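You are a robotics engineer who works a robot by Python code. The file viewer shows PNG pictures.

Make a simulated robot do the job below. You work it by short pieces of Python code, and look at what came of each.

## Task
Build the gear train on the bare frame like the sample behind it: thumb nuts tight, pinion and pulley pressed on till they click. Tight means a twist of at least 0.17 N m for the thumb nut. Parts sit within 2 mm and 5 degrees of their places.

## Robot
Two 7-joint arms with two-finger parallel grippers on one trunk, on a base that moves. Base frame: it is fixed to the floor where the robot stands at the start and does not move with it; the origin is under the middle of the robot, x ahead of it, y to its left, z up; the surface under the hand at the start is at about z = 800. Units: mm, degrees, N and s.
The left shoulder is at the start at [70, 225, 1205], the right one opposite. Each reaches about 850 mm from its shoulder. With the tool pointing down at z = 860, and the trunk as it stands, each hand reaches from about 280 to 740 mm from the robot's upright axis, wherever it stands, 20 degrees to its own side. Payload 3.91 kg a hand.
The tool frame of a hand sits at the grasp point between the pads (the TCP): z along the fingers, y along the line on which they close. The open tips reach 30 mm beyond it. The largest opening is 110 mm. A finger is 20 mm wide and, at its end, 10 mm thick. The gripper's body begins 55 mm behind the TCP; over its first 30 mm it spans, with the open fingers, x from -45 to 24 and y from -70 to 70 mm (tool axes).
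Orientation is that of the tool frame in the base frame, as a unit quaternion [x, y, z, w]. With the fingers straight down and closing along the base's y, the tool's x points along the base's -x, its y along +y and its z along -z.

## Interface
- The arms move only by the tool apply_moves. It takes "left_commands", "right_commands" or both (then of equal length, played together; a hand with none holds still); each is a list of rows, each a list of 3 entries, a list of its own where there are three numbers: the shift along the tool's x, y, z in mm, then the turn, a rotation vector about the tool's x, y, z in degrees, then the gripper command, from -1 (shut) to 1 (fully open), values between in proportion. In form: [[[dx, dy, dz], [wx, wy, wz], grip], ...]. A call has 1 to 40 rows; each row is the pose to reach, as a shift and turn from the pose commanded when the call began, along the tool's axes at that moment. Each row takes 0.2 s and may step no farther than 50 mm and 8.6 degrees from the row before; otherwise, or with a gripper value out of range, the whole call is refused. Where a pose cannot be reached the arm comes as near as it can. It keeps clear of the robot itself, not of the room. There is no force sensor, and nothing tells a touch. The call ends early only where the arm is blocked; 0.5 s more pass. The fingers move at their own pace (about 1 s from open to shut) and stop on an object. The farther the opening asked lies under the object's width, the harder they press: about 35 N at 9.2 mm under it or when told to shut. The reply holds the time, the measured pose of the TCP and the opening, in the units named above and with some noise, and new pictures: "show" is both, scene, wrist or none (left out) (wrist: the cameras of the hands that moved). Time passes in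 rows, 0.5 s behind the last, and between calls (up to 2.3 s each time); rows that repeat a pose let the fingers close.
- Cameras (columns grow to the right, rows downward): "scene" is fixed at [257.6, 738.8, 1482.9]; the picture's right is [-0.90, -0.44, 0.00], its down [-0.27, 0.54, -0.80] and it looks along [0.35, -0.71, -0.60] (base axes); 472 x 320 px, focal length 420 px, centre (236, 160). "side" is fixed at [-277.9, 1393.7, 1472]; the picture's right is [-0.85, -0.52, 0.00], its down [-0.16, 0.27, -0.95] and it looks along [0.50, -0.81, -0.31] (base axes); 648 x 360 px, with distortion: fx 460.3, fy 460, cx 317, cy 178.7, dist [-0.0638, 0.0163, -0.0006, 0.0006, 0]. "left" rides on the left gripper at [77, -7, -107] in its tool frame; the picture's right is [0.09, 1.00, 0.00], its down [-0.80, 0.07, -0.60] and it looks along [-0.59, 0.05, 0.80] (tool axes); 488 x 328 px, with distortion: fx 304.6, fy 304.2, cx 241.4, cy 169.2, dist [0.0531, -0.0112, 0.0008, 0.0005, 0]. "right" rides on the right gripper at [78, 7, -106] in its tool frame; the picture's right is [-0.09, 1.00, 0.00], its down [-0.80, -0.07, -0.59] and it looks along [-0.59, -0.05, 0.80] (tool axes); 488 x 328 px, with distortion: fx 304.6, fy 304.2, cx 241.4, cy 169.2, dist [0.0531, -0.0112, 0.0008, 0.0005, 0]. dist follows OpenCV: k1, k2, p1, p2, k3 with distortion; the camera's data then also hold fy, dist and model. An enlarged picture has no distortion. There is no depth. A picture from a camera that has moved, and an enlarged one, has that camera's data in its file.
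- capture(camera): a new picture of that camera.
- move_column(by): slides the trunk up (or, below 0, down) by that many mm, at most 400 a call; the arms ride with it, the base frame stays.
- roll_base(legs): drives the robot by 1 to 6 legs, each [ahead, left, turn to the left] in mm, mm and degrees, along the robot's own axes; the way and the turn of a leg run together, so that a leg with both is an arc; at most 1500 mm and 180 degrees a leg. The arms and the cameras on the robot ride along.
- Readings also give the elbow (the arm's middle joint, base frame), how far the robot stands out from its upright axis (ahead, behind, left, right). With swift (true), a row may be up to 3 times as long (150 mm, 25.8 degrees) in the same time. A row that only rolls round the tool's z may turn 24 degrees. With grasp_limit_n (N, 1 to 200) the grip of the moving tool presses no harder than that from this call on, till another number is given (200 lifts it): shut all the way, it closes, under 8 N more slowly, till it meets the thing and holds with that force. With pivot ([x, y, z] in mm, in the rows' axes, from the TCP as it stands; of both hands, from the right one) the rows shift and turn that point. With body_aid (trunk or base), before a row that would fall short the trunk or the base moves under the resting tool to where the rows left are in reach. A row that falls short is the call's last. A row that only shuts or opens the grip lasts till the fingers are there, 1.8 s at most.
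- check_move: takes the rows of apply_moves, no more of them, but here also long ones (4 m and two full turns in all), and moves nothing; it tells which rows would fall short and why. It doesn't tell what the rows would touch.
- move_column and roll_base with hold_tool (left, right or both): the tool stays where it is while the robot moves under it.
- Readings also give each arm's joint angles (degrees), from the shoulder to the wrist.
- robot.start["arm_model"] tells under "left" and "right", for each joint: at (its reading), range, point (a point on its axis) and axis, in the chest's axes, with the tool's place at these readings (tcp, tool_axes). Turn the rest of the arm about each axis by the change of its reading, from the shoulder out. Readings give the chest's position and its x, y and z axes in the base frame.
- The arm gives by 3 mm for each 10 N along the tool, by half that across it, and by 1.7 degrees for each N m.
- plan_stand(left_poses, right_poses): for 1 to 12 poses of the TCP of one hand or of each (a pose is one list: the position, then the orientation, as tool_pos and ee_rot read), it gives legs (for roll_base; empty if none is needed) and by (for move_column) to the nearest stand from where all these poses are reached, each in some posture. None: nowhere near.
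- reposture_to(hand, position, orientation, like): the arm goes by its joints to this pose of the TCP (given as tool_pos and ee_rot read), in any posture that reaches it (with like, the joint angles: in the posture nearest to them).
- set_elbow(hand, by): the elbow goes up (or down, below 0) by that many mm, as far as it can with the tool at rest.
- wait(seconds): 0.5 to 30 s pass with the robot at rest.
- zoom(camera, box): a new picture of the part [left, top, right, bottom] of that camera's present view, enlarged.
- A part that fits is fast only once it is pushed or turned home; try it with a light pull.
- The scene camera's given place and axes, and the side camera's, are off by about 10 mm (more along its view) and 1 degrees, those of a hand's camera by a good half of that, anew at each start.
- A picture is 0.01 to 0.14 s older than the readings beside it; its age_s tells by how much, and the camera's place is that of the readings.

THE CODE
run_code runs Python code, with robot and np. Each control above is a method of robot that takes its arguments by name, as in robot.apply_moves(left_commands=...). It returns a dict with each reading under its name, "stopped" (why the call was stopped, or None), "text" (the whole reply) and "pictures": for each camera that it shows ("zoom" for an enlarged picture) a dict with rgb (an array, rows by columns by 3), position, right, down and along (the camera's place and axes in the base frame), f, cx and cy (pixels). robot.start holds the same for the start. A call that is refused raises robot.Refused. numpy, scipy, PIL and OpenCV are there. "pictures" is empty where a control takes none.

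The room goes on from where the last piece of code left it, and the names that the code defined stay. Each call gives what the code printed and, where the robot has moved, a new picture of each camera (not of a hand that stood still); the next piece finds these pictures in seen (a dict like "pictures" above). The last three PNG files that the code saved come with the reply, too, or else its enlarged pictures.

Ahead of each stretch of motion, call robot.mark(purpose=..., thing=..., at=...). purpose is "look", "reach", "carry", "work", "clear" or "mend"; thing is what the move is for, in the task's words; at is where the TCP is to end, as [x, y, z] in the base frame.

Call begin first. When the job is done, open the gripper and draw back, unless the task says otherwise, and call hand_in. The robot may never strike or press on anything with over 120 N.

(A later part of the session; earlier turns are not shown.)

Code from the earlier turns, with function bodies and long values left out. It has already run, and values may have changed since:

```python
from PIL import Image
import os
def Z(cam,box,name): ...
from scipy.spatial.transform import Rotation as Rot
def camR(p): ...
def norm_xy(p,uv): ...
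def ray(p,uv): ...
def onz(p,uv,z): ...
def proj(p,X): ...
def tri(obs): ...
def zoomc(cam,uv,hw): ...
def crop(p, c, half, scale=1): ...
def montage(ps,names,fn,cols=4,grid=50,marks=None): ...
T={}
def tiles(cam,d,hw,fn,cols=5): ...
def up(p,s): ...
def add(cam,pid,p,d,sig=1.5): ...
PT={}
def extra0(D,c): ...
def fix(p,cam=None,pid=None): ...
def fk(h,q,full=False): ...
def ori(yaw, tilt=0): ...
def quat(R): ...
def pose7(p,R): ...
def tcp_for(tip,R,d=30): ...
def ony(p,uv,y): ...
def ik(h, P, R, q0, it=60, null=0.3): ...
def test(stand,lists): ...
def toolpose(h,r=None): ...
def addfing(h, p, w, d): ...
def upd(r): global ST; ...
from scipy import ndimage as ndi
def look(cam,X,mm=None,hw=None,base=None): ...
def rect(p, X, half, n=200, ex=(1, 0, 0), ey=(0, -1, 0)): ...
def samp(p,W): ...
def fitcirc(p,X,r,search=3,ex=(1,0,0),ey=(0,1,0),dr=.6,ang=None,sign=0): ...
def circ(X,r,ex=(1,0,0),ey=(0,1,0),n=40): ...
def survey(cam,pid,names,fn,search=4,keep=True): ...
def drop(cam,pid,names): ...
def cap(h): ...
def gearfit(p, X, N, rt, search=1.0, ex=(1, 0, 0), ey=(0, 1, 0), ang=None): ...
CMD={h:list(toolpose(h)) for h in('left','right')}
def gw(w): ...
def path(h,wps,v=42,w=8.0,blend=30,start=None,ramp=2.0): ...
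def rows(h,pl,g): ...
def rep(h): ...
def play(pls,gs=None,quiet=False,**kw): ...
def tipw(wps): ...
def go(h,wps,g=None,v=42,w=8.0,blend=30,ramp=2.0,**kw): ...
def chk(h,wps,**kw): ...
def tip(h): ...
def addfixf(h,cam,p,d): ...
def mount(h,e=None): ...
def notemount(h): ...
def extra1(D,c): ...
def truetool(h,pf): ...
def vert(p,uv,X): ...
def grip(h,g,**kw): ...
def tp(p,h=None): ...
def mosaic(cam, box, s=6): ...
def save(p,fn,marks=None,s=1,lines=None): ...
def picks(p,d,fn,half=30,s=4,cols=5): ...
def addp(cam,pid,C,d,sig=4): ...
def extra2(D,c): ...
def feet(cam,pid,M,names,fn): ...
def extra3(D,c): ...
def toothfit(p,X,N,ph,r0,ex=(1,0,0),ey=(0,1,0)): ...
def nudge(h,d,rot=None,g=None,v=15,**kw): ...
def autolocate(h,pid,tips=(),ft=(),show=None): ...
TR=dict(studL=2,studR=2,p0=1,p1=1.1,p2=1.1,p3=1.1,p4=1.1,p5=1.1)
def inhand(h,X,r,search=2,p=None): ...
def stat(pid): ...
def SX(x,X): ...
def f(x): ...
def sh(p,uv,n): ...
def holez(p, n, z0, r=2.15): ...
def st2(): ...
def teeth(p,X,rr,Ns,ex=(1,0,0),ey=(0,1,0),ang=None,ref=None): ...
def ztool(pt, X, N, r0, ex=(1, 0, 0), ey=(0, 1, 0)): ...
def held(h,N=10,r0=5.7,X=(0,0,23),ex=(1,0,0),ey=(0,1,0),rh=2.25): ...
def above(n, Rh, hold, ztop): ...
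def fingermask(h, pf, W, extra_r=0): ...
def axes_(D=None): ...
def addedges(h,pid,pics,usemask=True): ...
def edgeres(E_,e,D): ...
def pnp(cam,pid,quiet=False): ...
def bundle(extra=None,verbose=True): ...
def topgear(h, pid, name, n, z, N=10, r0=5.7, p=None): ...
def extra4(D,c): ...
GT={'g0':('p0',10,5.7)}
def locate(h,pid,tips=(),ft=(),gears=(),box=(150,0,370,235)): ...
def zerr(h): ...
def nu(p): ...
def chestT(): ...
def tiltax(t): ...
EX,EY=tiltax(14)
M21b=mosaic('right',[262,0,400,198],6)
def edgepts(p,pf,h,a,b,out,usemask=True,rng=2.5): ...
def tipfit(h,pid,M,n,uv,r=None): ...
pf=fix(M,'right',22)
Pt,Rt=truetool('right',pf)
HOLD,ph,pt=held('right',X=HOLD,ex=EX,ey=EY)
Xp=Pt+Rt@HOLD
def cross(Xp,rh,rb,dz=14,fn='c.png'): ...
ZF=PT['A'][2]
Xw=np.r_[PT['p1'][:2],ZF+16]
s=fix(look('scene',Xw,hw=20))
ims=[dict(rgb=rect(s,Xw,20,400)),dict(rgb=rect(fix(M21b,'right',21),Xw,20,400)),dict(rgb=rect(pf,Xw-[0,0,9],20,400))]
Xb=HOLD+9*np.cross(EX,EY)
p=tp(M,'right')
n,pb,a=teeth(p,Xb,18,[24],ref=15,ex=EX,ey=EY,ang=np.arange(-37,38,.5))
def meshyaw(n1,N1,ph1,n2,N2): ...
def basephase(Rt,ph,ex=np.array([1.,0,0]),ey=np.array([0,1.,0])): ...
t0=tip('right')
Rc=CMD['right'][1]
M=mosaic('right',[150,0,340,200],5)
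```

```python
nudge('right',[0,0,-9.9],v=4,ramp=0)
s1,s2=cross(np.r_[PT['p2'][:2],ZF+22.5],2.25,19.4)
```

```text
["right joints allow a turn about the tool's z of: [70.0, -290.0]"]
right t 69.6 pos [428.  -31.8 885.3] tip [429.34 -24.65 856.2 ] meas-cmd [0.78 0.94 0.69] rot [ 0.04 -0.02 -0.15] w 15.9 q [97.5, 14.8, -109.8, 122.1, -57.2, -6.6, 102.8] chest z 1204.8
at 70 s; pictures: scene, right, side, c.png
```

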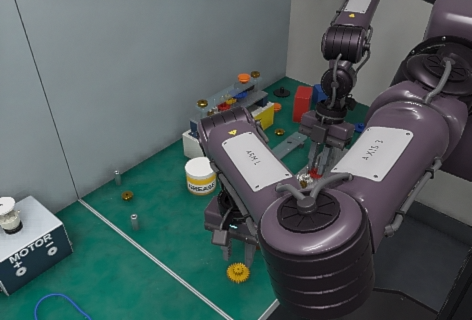

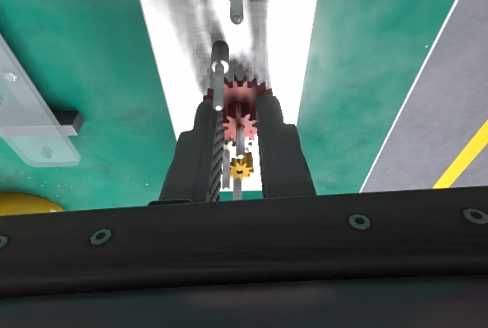

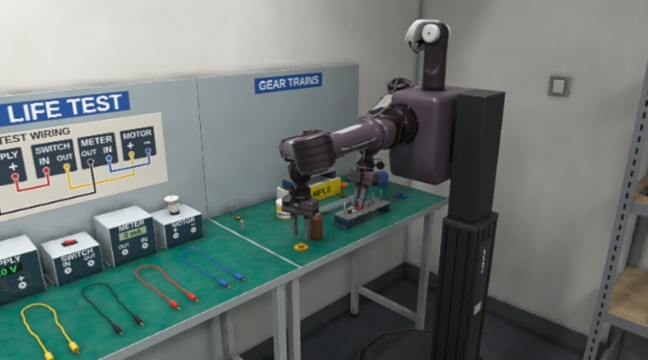

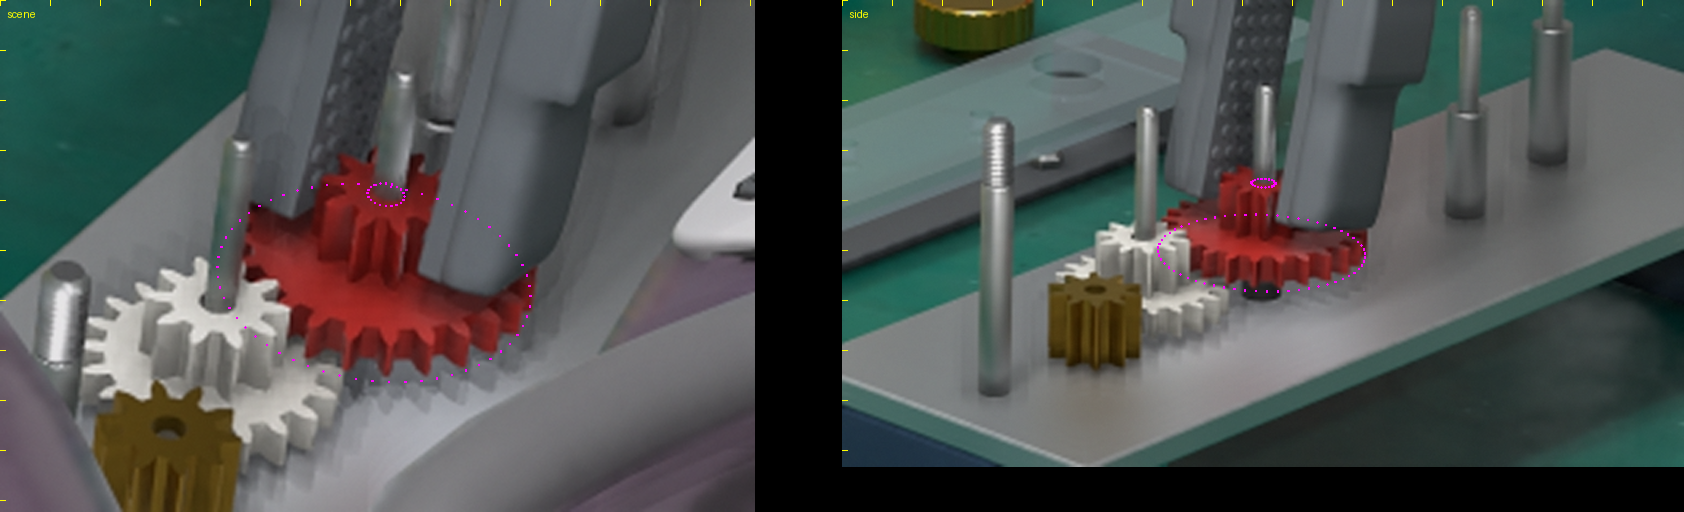

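```python
sb=fix(T['scene','blue'],'scene');print(PT['blue'],teeth(sb,PT['blue'],7.4,[9,10,11,12],ref=4.5))
pb=teeth(sb,PT['blue'],7.4,[10],ref=4.5)[1]
yb=pb+18-90;yb+=36*np.round((60-yb)/36);print(yb)
t0=tip('right');Rc=CMD['right'][1]
W=[(t0+[0,-3,55],Rc),((455,-130,915),ori(75,5)),((450,-270,890),ori(yb)),(PT['blue']*[1,1,0]+[6,2,855],ori(yb)),(PT['blue']*[1,1,0]+[0,0,840],ori(yb))]
chk('right',W+[(PT['blue']*[1,1,0]+[0,0,806],ori(yb))])
save(dict(rgb=rect(sb,PT['blue'],30,400)),'a.png')
```

```text
[ 389.26 -341.47  813.37] (10, np.float64(13.81), np.float64(0.12))
49.81
13 every row is in reach
at 70 s; pictures: scene, side, a.png
```

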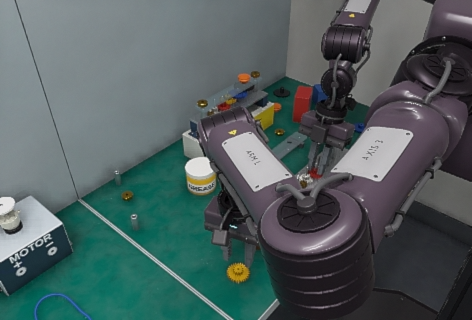

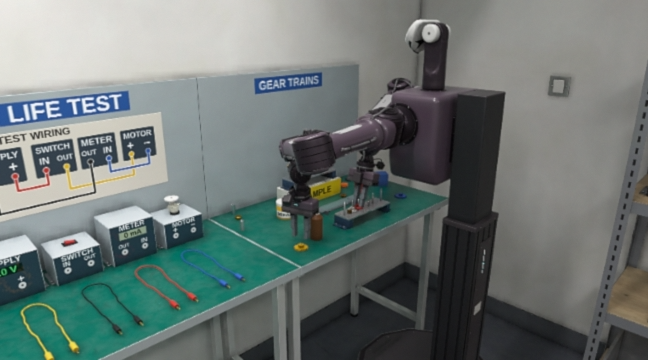

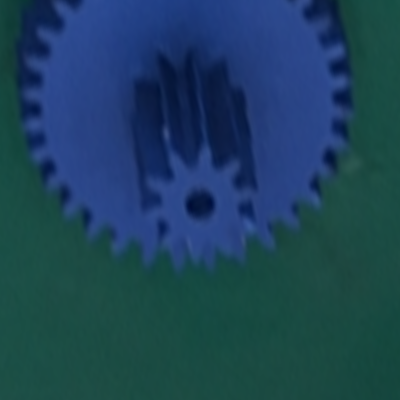

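```python
robot.mark(purpose='clear',thing='red gear',at=[428,-34,940])
grip('right',gw(24),quiet=True)
robot.mark(purpose='reach',thing='blue gear',at=[389,-341,870])
pl=path('right',tipw(W),blend=26)
play({'right':pl},{'right':[gw(24)]*4+[gw(30)]*(len(pl)-4)})
cap('right');notemount('right');survey('right',23,['blue'],'a.png')
cap('left');notemount('left')
def pickinfo(h,pid,n,N=10,r0=5.7):
    p=look(h,PT[n],hw=45);pf=fix(p,h,pid);X,r,q=fitcirc(pf,PT[n],2.25,3);X2,ph,res=ztool(pf,X,N,r0);print(X,X2,ph,res)
    Pt,Rt=truetool(h,pf);print('err',Pt-CMD[h][0],np.degrees(Rot.from_matrix(Rt@CMD[h][1].T).as_rotvec()))
    Xm=.7*X2+.3*X;return Xm-(Pt+30*Rt[:,2]),ph
dY,phY=pickinfo('left',24,'yellow',12,7.2);print(dY)
dB,phB=pickinfo('right',23,'blue');print(dB)
s1,s2=cross(np.r_[PT['p2'][:2],ZF+22.5],2.25,19.4)
```

```text
["right joints allow a turn about the tool's z of: [70.0, -290.0]"]
["right joints allow a turn about the tool's z of: [80.0, -260.0]"]
right t 73.5 pos [ 387.1 -342.4  870.8] tip [ 387.07 -342.35  840.8 ] meas-cmd [-2.16 -0.93  0.8 ] rot [ 0.1   0.05 -0.16] w 29.8 q [107.2, 70.1, -125.9, 132.0, -71.2, -8.6, 86.9] chest z 1205.6
blue [ 391.78 -339.26  813.37] d [2.52 2.21 0.  ] r 2.28 q 0.002
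[479.72 279.21 813.36] [479.82 278.74 812.31] -11.01 [ 0.    0.    0.    0.   -0.02 -0.    0.02  0.02 -0.   -0.02  0.    0.  ]
err [-0.67 -0.35  0.83] [-0.08  0.09 -0.04]
[ -0.09   0.47 -28.21]
[ 391.78 -339.25  813.37] [ 391.45 -339.58  814.4 ] 12.16 [-0.03  0.    0.01  0.01 -0.   -0.01 -0.01  0.01  0.02 -0.  ]
err [ 0.26 -0.38  1.17] [ 0.1  -0.05 -0.19]
[  2.     2.32 -27.08]
at 73 s; pictures: scene, right, side, a.png, c.png
```

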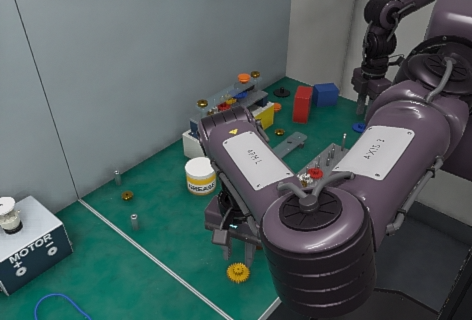

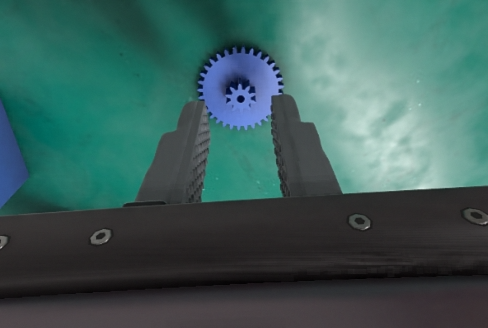

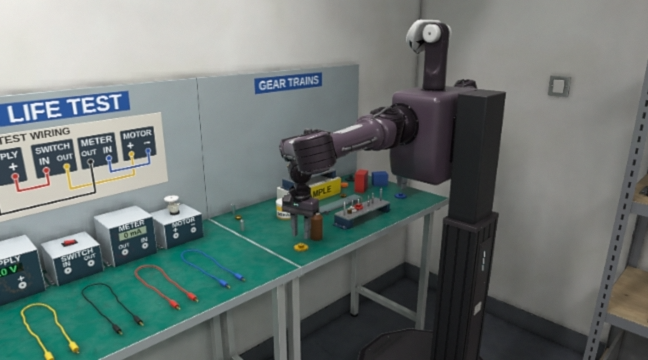

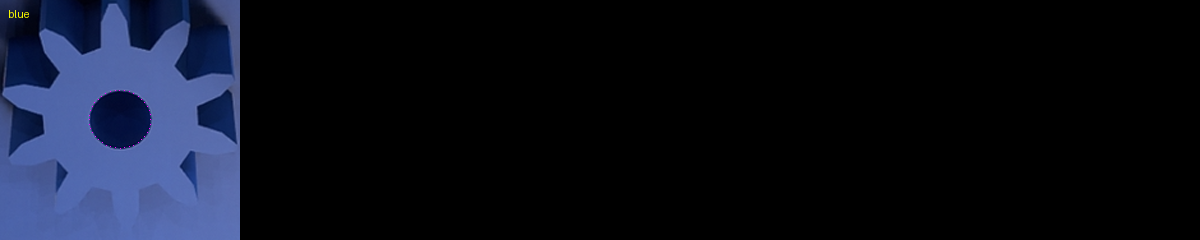

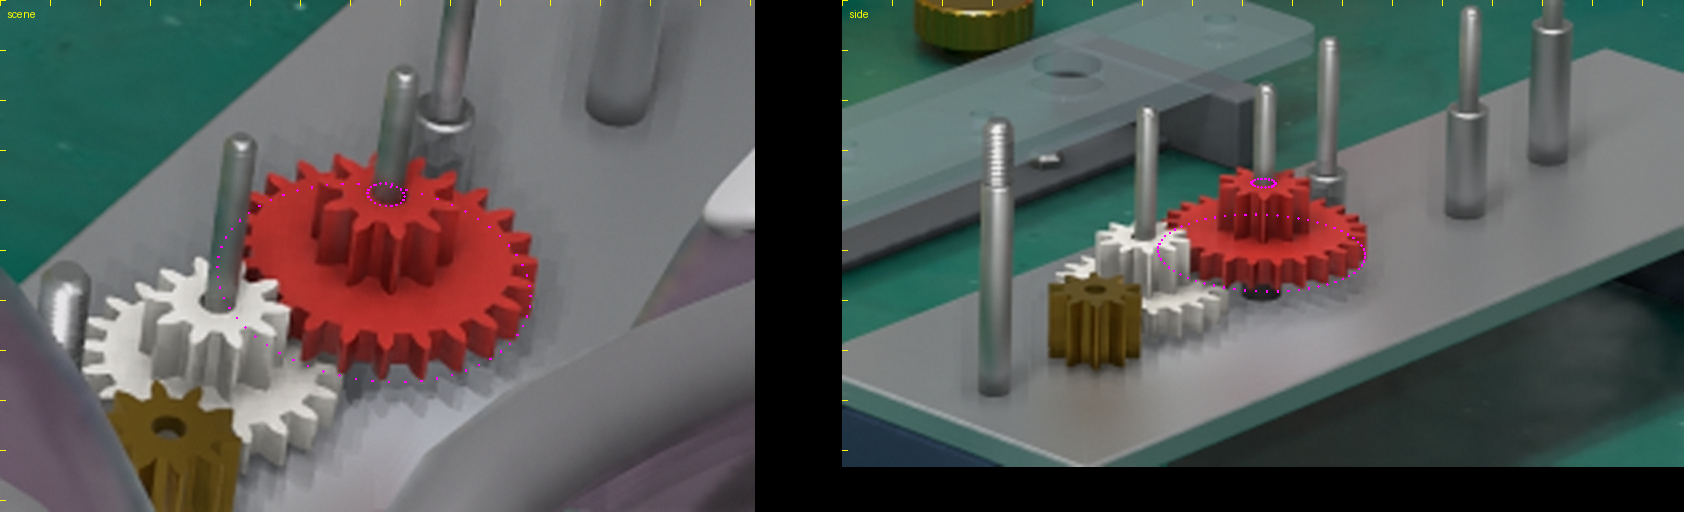

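```python
def pick(h,d,R,w,thing):
    t0=tip(h);robot.mark(purpose='reach',thing=thing,at=(CMD[h][0]+d).tolist())
    go(h,[(t0+d*[1,1,.45],R),(t0+d,R)],g=gw(w),v=18,blend=8,ramp=1,quiet=True);grip(h,-1);cap(h);notemount(h)
pick('left',dY+[0,0,-6.8],ori(-86),30,'yellow gear')
HOLD,ph,pt=held('left',12,7.2)
want=meshyaw('p2',10,9.9,'p3',28);ps=want-165-(-(ph-15) if ph>0 else -(ph+15));ps+=360/28*np.round((-103-ps)/(360/28));print(want,ps)
Rh=ori(ps);tg=above('p3',Rh,HOLD,PT['p3'][2]+14+6)
t0=tip('left')
W=[(t0+[5,0,45],ori(-86)),((555,255,885),ori(-88)),((555,130,915),ori(-95)),(tg+[10,14,24],Rh),(tg,Rh)]
chk('left',W+[(tg-[0,0,35],Rh)]);save(pt,'a.png')
```

```text
["left joints allow a turn about the tool's z of: [220.0, -120.0]"]
["left joints allow a turn about the tool's z of: [220.0, -120.0]"]
left t 75.6 pos [480.2 278.3 835. ] tip [480.12 278.3  805.  ] meas-cmd [-0.31 -0.97  0.01] rot [-0.01  0.16  0.05] w 18.7 q [96.8, 93.7, -121.0, 128.7, -70.9, -15.2, 48.7] chest z 1205.6
held [ 0.41  0.04 23.03] hole [ 0.41  0.03 23.03] 2.272 phase 14.65 [-0.    0.02 -0.    0.7  -0.   -0.    0.   -0.02  0.02  0.    0.   -0.02]
11.96086080334107 -101.9605677680875
15 every row is in reach
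at 76 s; pictures: scene, left, side, a.png
```

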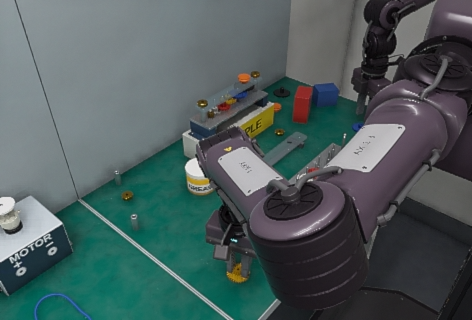

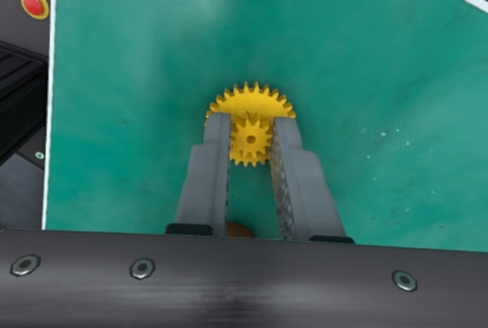

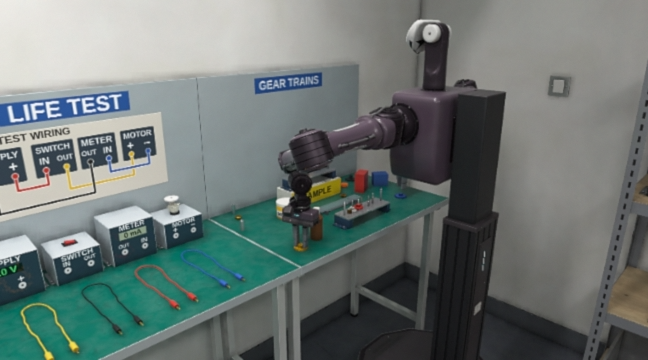

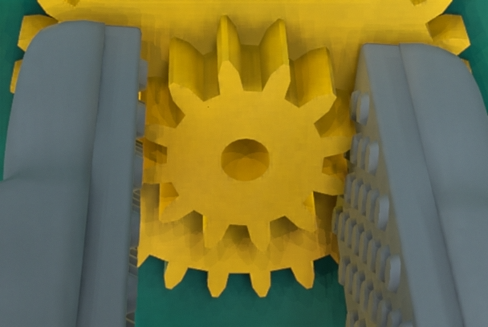

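```python
robot.mark(purpose='carry',thing='yellow gear',at=(tg+[0,0,30]).tolist())
go('left',W,blend=26)
for g,n,z,N,r0 in(('g1','p1',16,10,5.7),('g2','p2',22.5,10,5.7),('g3','p3',29,12,7.2),('g4','p4',35.5,10,5.7)): PT[g]=np.r_[PT[n][:2],ZF+z];GT[g]=(n,N,r0)
TR.update(p1=.9,p2=.9,p3=.9,p4=.9,p5=.9)
Pt,Rt=locate('left',25,[],[],['g1'],box=(140,0,370,235))
HOLD,ph,pt=held('left',12,7.2,X=HOLD);Xp=Pt+Rt@HOLD;print(PT['p3']-Xp+[0,0,14])
save(fix(T['left',25],'left',25),'a.png',[PT[k] for k in('p0','p1','p2','p3','p4','p5','studR','g1','g2')])
s1,s2=cross(Xp,2.25,22.4)
```

```text
["left joints allow a turn about the tool's z of: [300.0, -60.0]"]
left t 79.4 pos [430.6 -53.4 925.6] tip [430.54 -53.52 895.6 ] meas-cmd [-0.01 -0.5   1.66] rot [-0.23  0.11  0.03] w 18.7 q [108.6, 16.0, -109.3, 126.6, -68.0, 6.0, 108.8] chest z 1207.5
edge 1 38 38 51.0 215.0 n 35.40
edge -1 48 48 58.0 146.0 n -36.65
g1 [-0.4   0.15  0.  ] r 5.677 phase -2.8 0.01 True
pnp [ 0.03 -0.02  0.05  0.64  0.09  0.06] +- [0.09 0.08 0.07 0.31 0.3  0.21] {'g1': [2.5, 0.2]} [ 0.1  0.2  0.3  0.8  0.1 -0.6]
err [ 0.1  -1.98  2.34] [-0.23  0.18 -0.13]
held [ 0.23  0.02 23.04] hole [ 0.23  0.03 23.04] 2.272 phase 14.57 [-0.    0.02  0.    0.01 -0.01 -0.03  0.01  0.01  0.02 -0.   -0.02 -0.  ]
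[ 0.03  2.25 -8.33]
at 79 s; pictures: scene, left, side, a.png, c.png
```

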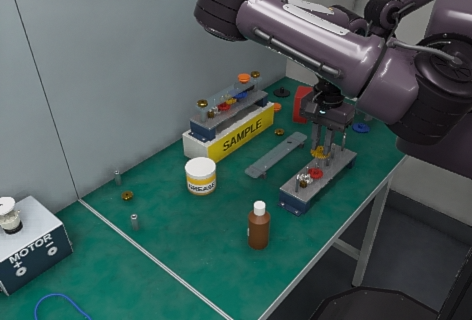

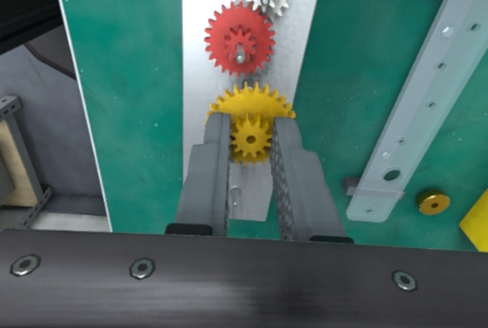

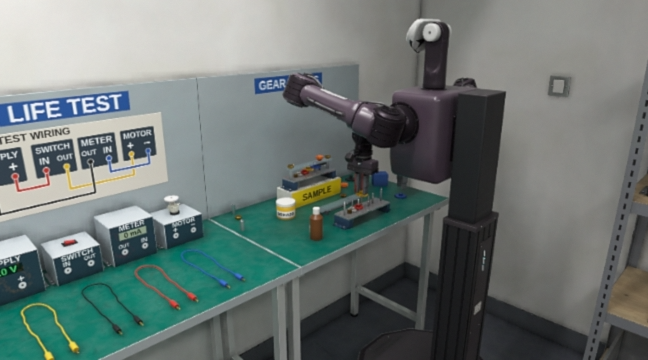

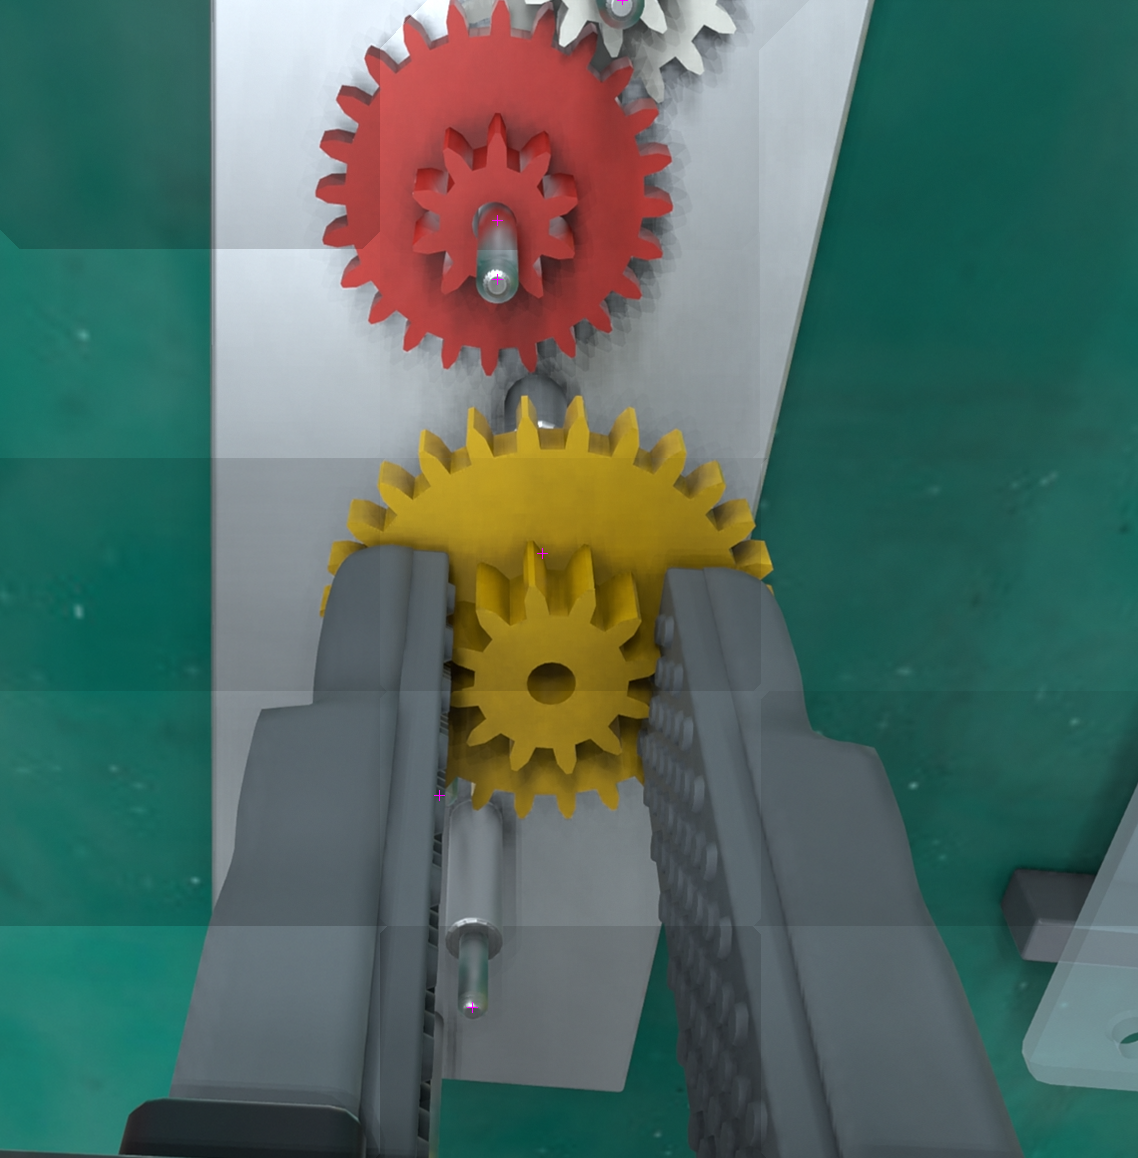

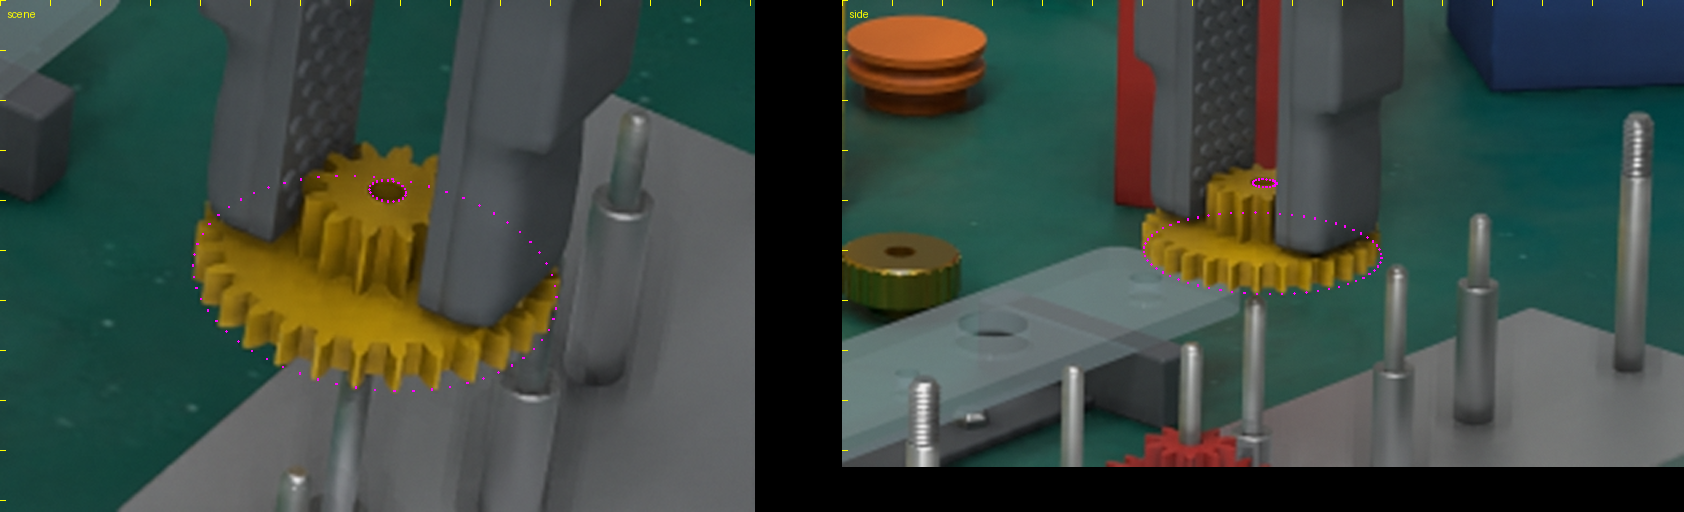

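```python
M=T['left',25];drop('left',25,['g1'])
def tipsby(h,pid,M,d,sig=1.3):
    drop(h,pid,list(d));add(h,pid,M,d,sig);pnp(h,pid);return truetool(h,fix(M,h,pid))
C=picks(M,dict(p2=(497,284),p1=(621,7),p5=(473,1008)),'a.png',25,6)
Pt,Rt=tipsby('left',25,M,dict(p2=(497,284),p1=(621,7),p5=(473,1008)))
Xp=Pt+Rt@HOLD;print(PT['p3']-Xp+[0,0,14])
pf=fix(M,'left',25);r_=teeth(pf,PT['g2']-[0,0,9],18,[24],ref=15);print(r_,teeth(pf,PT['g2'],7.4,[10],ref=4.7))
print('want',meshyaw('p2',10,r_[1]+75,'p3',28),'have',basephase(Rt,ph)%(360/28), teeth(tp(M,'left'),HOLD+[0,0,9],21,[28],ref=18,ang=np.arange(-51,52,.5)))
```

```text
pnp [ 0.02 -0.01  0.05  0.65 -0.25 -0.35] +- [0.08 0.06 0.06 0.22 0.25 0.18] {'p2': [-0.1, 0.3], 'p1': [0.7, -0.7], 'p5': [-0.4, 1.0]} [ 0.1  0.3  0.5  0.4 -0.3 -1. ]
[-0.06  1.76 -8.47]
(24, np.float64(4.97), np.float64(0.21)) (10, np.float64(8.85), np.float64(0.19))
want 12.650146517626787 have 11.911749201825671 (28, np.float64(1.62), np.float64(0.19))
at 79 s; pictures: a.png
```

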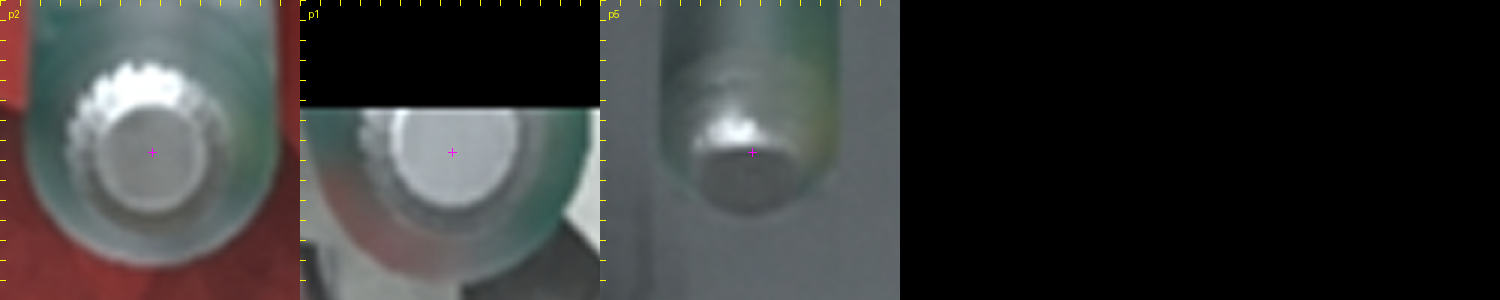

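```python
Pt,Rt=tipsby('left',25,M,dict(p2=(496.8,285),p1=(621.4,5.5),p5=(472,1011.7)))
Xp=Pt+Rt@HOLD;e=PT['p3']-Xp+[0,0,14];print(e)
def slide(h,e,yaw=0,first=5.5,more=0):
    t0=tip(h);Rc=Rot.from_euler('z',yaw,degrees=True).as_matrix()@CMD[h][1]
    go(h,[(t0+[e[0],e[1],e[2]+3.5],Rc),(t0+[e[0],e[1],e[2]-first],Rc)],v=4,blend=0,ramp=0)
robot.mark(purpose='carry',thing='yellow gear',at=[430.7,-52.5,891])
z0=zerr('left');slide('left',e,.5)
if zerr('left')<3.6:
    nudge('left',[0,0,-12],v=8,ramp=0)
s1,s2=cross(np.r_[PT['p3'][:2],PT['p3'][2]+14-17.5],2.25,22.4)
cap('left');save(zoomc('left',(250,100),70),'a.png',s=2)
```

```text
pnp [ 0.09  0.    0.03  0.65 -0.2  -0.08] +- [0.09 0.06 0.06 0.22 0.27 0.18] {'p2': [-0.1, -0.2], 'p1': [0.6, 0.5], 'p5': [0.1, -0.6]} [-0.4 -0.1  0.2  0.7  0.3 -0.2]
[-0.07  1.82 -8.2 ]
["left joints allow a turn about the tool's z of: [290.0, -60.0]"]
left t 80.5 pos [430.4 -52.3 910.8] tip [430.34 -52.42 880.8 ] meas-cmd [-0.14 -1.22  0.56] rot [-0.23  0.1  -0.15] w 18.7 q [108.1, 15.5, -111.6, 126.4, -66.2, 4.3, 109.1] chest z 1204.3
["left joints allow a turn about the tool's z of: [290.0, -60.0]"]
left t 81.3 pos [430.7 -50.7 900.3] tip [430.64 -50.82 870.3 ] meas-cmd [0.16 0.38 2.06] rot [-0.23  0.1  -0.15] w 18.7 q [106.6, 15.1, -113.0, 125.6, -65.4, 2.4, 108.3] chest z 1204.3
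at 81 s; pictures: scene, left, side, c.png, a.png
```

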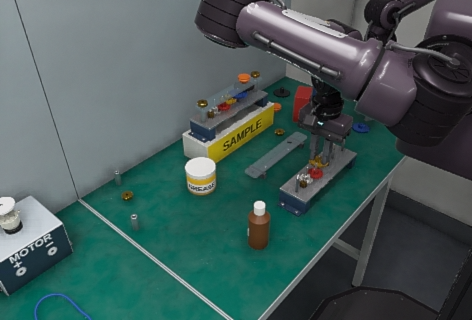

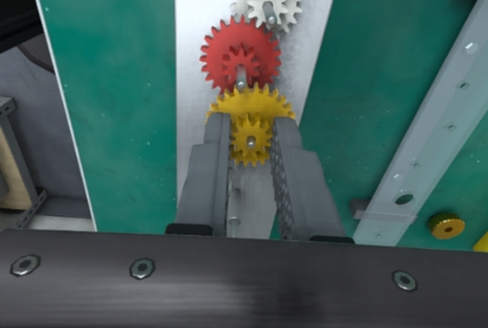

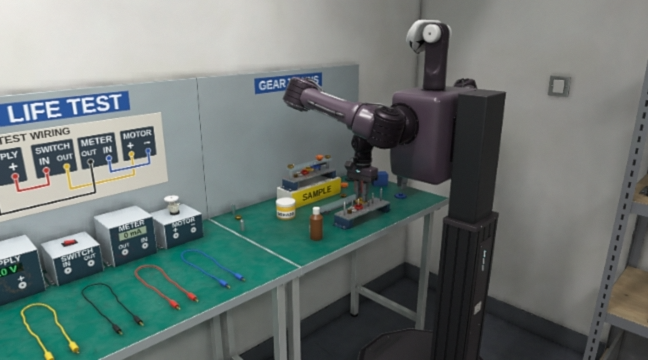

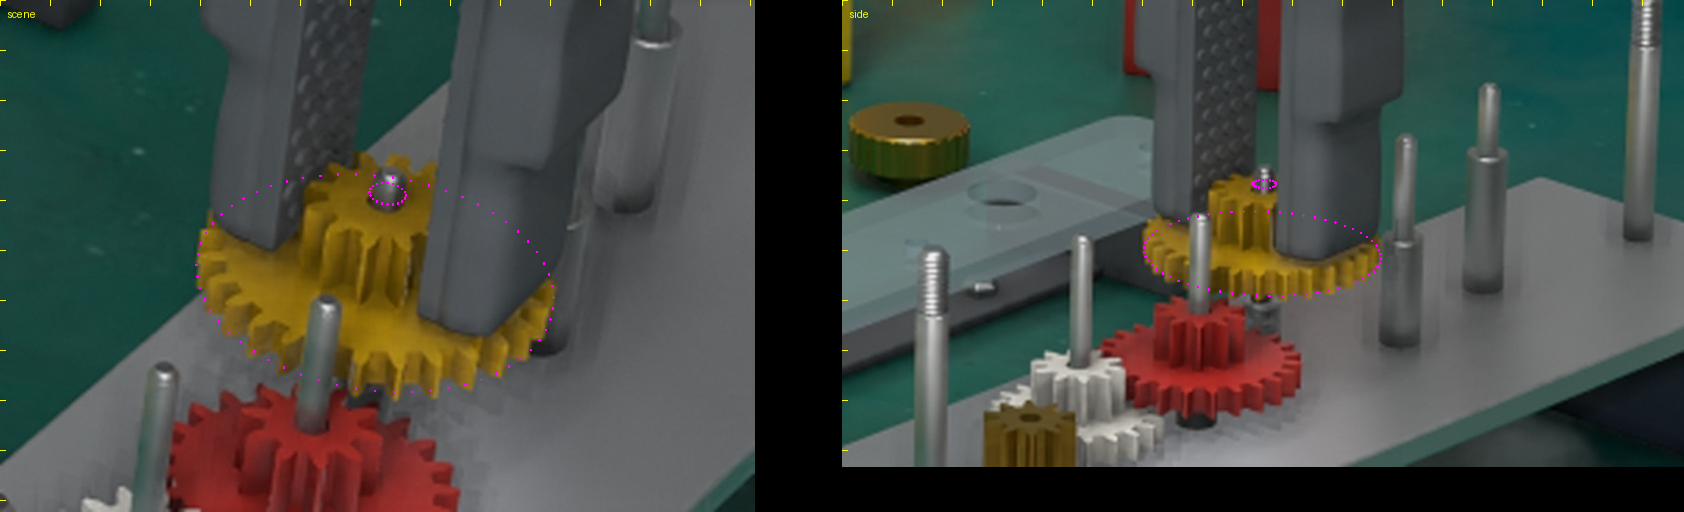

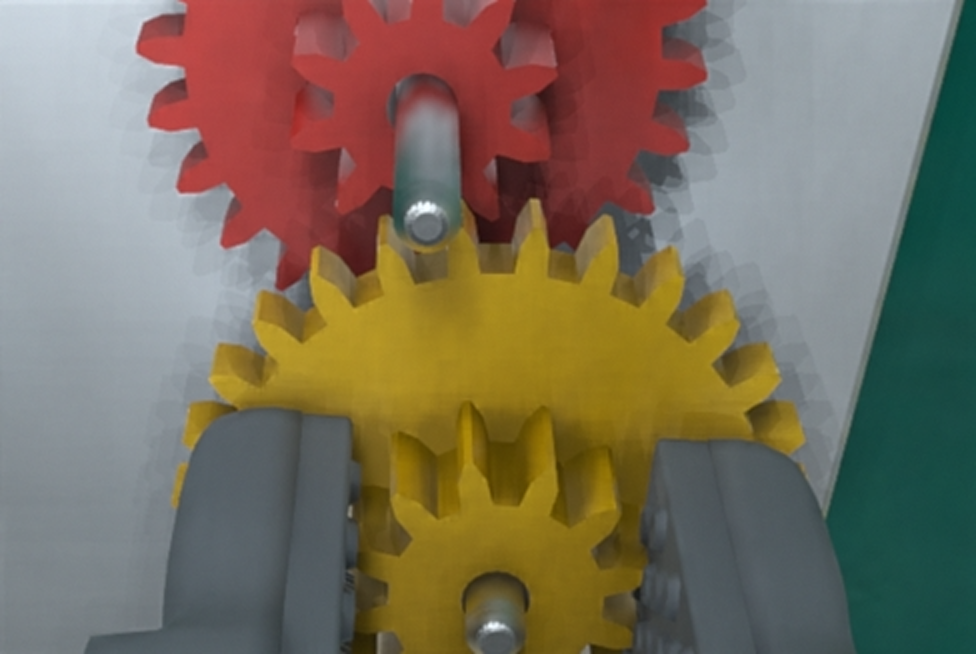

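```python
nudge('left',[0,0,-9.3],v=4,ramp=0)
s1,s2=cross(np.r_[PT['p3'][:2],ZF+29],2.25,22.4)
print(PT['sp2'],PT['sp1'])
t0=tip('left');Rc=CMD['left'][1]
Ws=[(t0+[0,0,52],Rc),((600,110,925),ori(-102)),(PT['sp2']*[1,1,0]+[-8,-8,890],ori(-102)),(PT['sp2']*[1,1,0]+[0,0,856],ori(-102))]
chk('left',Ws+[(PT['sp2']*[1,1,0]+[0,0,820],ori(-102))])
```

```text
["left joints allow a turn about the tool's z of: [290.0, -70.0]"]
left t 82.1 pos [430.3 -52.  890.2] tip [430.21 -52.08 860.2 ] meas-cmd [-0.24 -0.92  1.26] rot [-0.15  0.18 -0.15] w 18.7 q [105.4, 14.6, -113.9, 124.9, -65.0, 1.1, 108.0] chest z 1204.3
[735.   270.97 835.93] [865.59 169.31 835.92]
16 every row is in reach
at 82 s; pictures: scene, left, side, c.png
```

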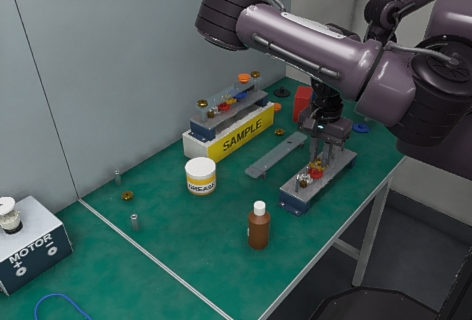

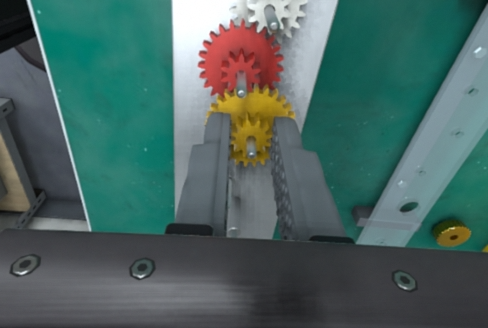

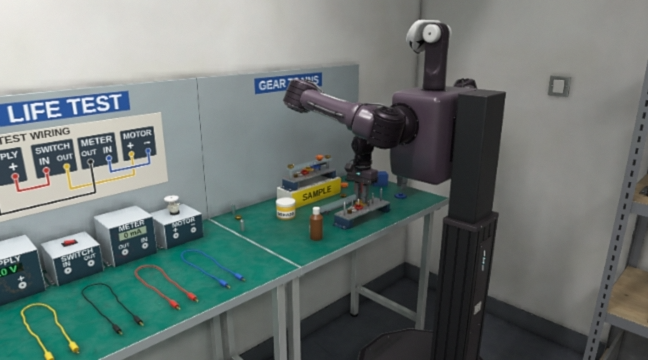

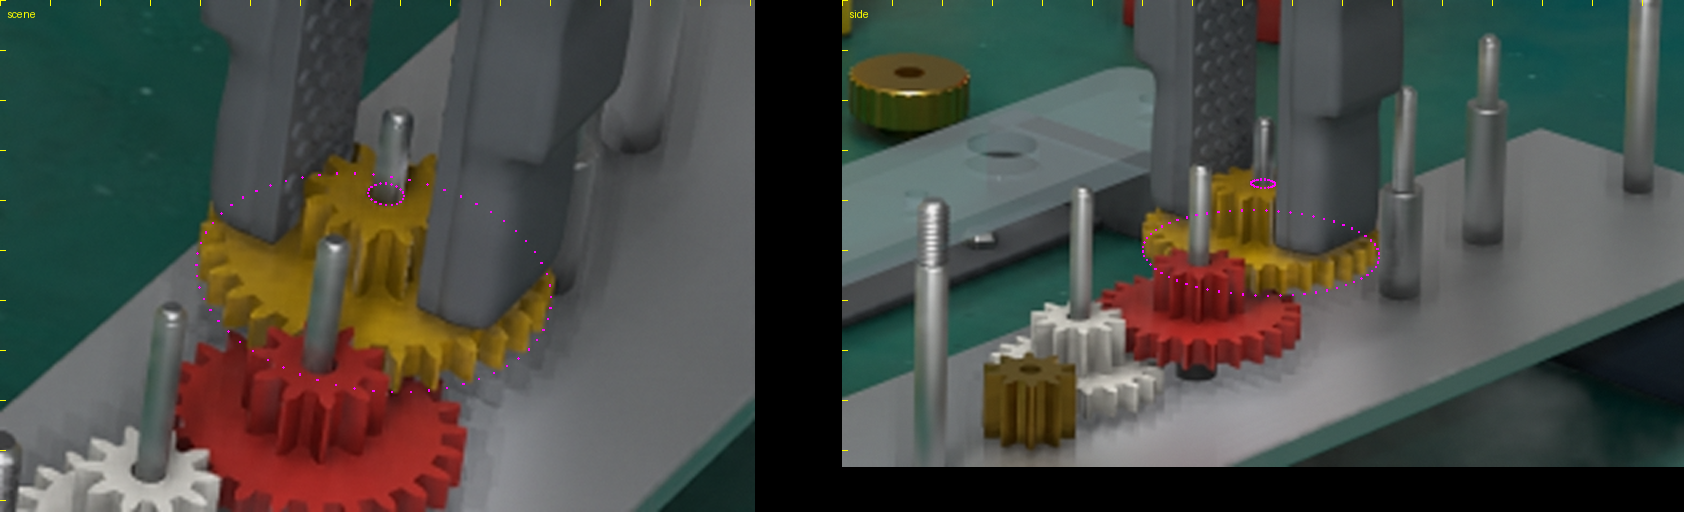

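```python
phY_base=basephase(Rt,ph)+.5
robot.mark(purpose='clear',thing='yellow gear',at=[430.5,-51,941])
grip('left',gw(27),quiet=True)
robot.mark(purpose='reach',thing='spacer',at=[735,271,886])
go('left',Ws,blend=26)
cap('right');dB,phB=pickinfo('right',26,'blue')
pf=fix(look('right',PT['blue']+[2.5,2.2,-9],hw=50),'right');Xb=fitcirc(pf,PT['blue']+[2.5,2.2,0],2.25,3)[0]
bb=teeth(pf,Xb-[0,0,9],24,[30,31,32,33,34],ref=21);print(bb,dB)
pick('right',dB+[0,0,-6.8],ori(phB+36),27,'blue gear')
HOLD,ph,pt=held('right')
cap('right');Mh=mosaic('right',[170,50,310,170],5);print(teeth(tp(Mh,'right'),HOLD+[0,0,9],24,[32],ref=21,ang=np.arange(-45,45,.5)));save(Mh,'a.png')
```

```text
["left joints allow a turn about the tool's z of: [290.0, -70.0]"]
["left joints allow a turn about the tool's z of: [200.0, -150.0]"]
left t 87.1 pos [731.8 269.5 889.3] tip [731.92 269.44 859.3 ] meas-cmd [-3.2  -1.47  3.3 ] rot [-0.11 -0.23 -0.02] w 26.7 q [107.2, 52.3, -128.6, 77.8, -67.4, 15.2, 25.1] chest z 1206.5
[ 390.28 -340.04  813.37] [ 390.45 -339.87  812.79] 12.13 [-0.02  0.    0.02 -0.   -0.   -0.   -0.    0.    0.    0.  ]
err [-0.32 -0.8  -0.28] [ 0.12  0.03 -0.26]
(32, np.float64(-3.49), np.float64(0.15)) [  1.47   2.28 -26.76]
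["right joints allow a turn about the tool's z of: [80.0, -260.0]"]
["right joints allow a turn about the tool's z of: [80.0, -260.0]"]
right t 89.3 pos [ 390.4 -340.1  835.2] tip [ 390.38 -340.05  805.2 ] meas-cmd [-0.33 -0.91 -1.24] rot [0.1  0.05 0.28] w 16.0 q [101.3, 67.6, -126.7, 128.8, -66.3, -12.6, 86.7] chest z 1202.3
held [ 0.02 -0.19 21.49] hole [ 0.03 -0.2  21.49] 2.27 phase -0.52 [-0.   -0.    0.    0.    0.32 -0.02  0.    0.    0.   -0.  ]
(32, np.float64(-4.44), np.float64(0.2))
at 89 s; pictures: scene, right, left, side, a.png
```

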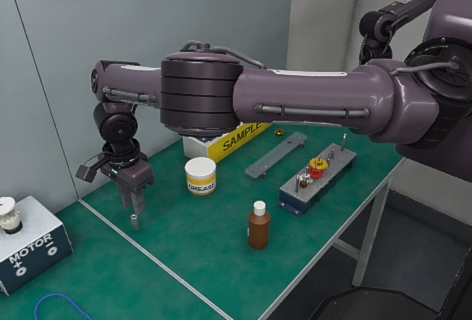

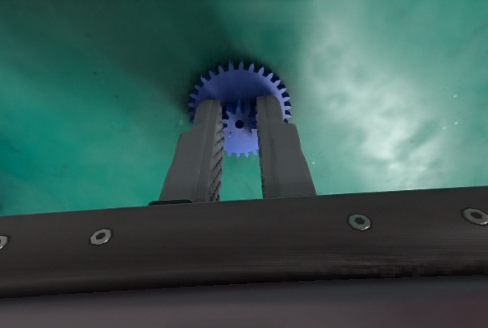

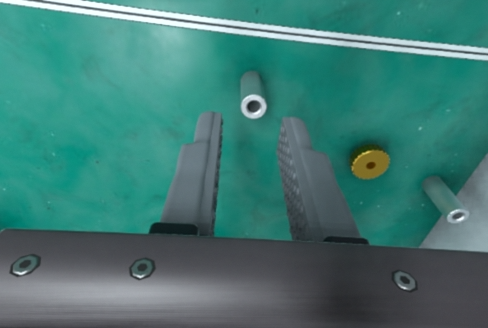

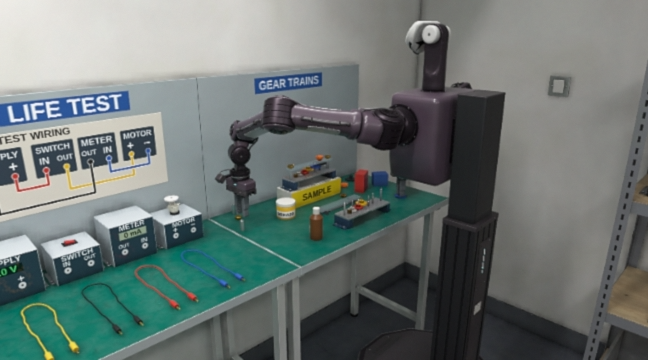

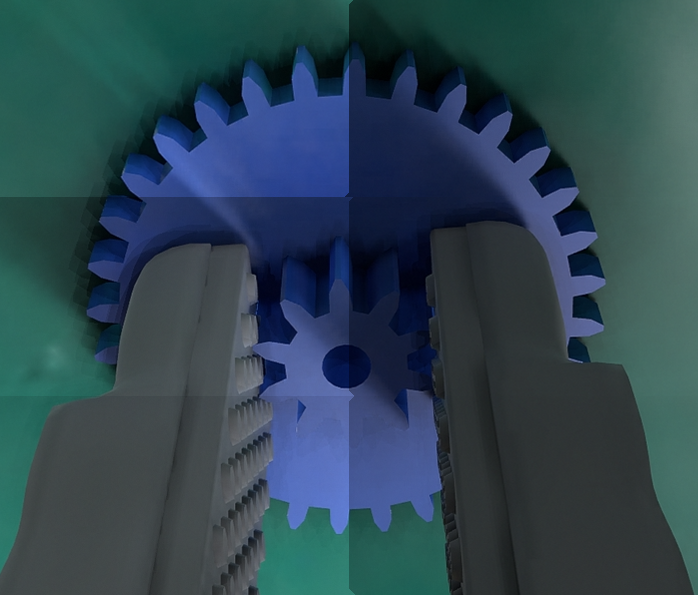

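```python
s=fix(look('scene',PT['g3'],hw=20));ty=teeth(s,PT['g3'],8.9,[12],ref=6);print(phY_base%30,ty)
want=meshyaw('p3',12,phY_base,'p4',32);ps=want-180-4.44;ps+=11.25*np.round((75-ps)/11.25);print(want,ps)
Rh=ori(ps);tg=above('p4',Rh,HOLD,PT['p4'][2]+14+6)
t0=tip('right')
W=[(t0+[8,3,45],ori(50)),((460,-265,895),ori(58)),((455,-130,915),ori(ps)),(tg+[6,-6,18],Rh),(tg,Rh)]
chk('right',W+[(tg-[0,0,30],Rh)])
robot.mark(purpose='carry',thing='blue gear',at=(tg+[0,0,30]).tolist())
go('right',W,blend=24)
Pt,Rt=locate('right',27,box=(120,0,360,200))
save(fix(T['right',27],'right',27),'a.png',[PT[k] for k in('studL','p1','p2','p3','p4','p5','studR')])
```

```text
3.862705891965277 (12, np.float64(4.85), np.float64(0.16))
10.656853602442112 73.71685360244211
12 every row is in reach
["right joints allow a turn about the tool's z of: [60.0, -300.0]"]
right t 92.0 pos [417.5 -81.2 922.7] tip [417.58 -81.21 892.7 ] meas-cmd [2.49 0.45 0.23] rot [-0.02 -0.16 -0.14] w 16.0 q [109.2, 11.6, -108.8, 125.5, -67.3, 6.6, 116.5] chest z 1204.1
edge 1 33 33 112.0 174.0 n 36.65
edge -1 30 30 111.0 165.0 n -35.35
pnp [ 0.01  0.07 -0.03  0.44  0.01 -0.1 ] +- [0.1  0.09 0.08 0.34 0.5  0.4 ] {} [ 0.3 -0.  -0.4  0.2  0.  -0.1]
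err [1.99 0.43 0.58] [-0.04 -0.03 -0.18]
at 92 s; pictures: scene, right, side, a.png
```

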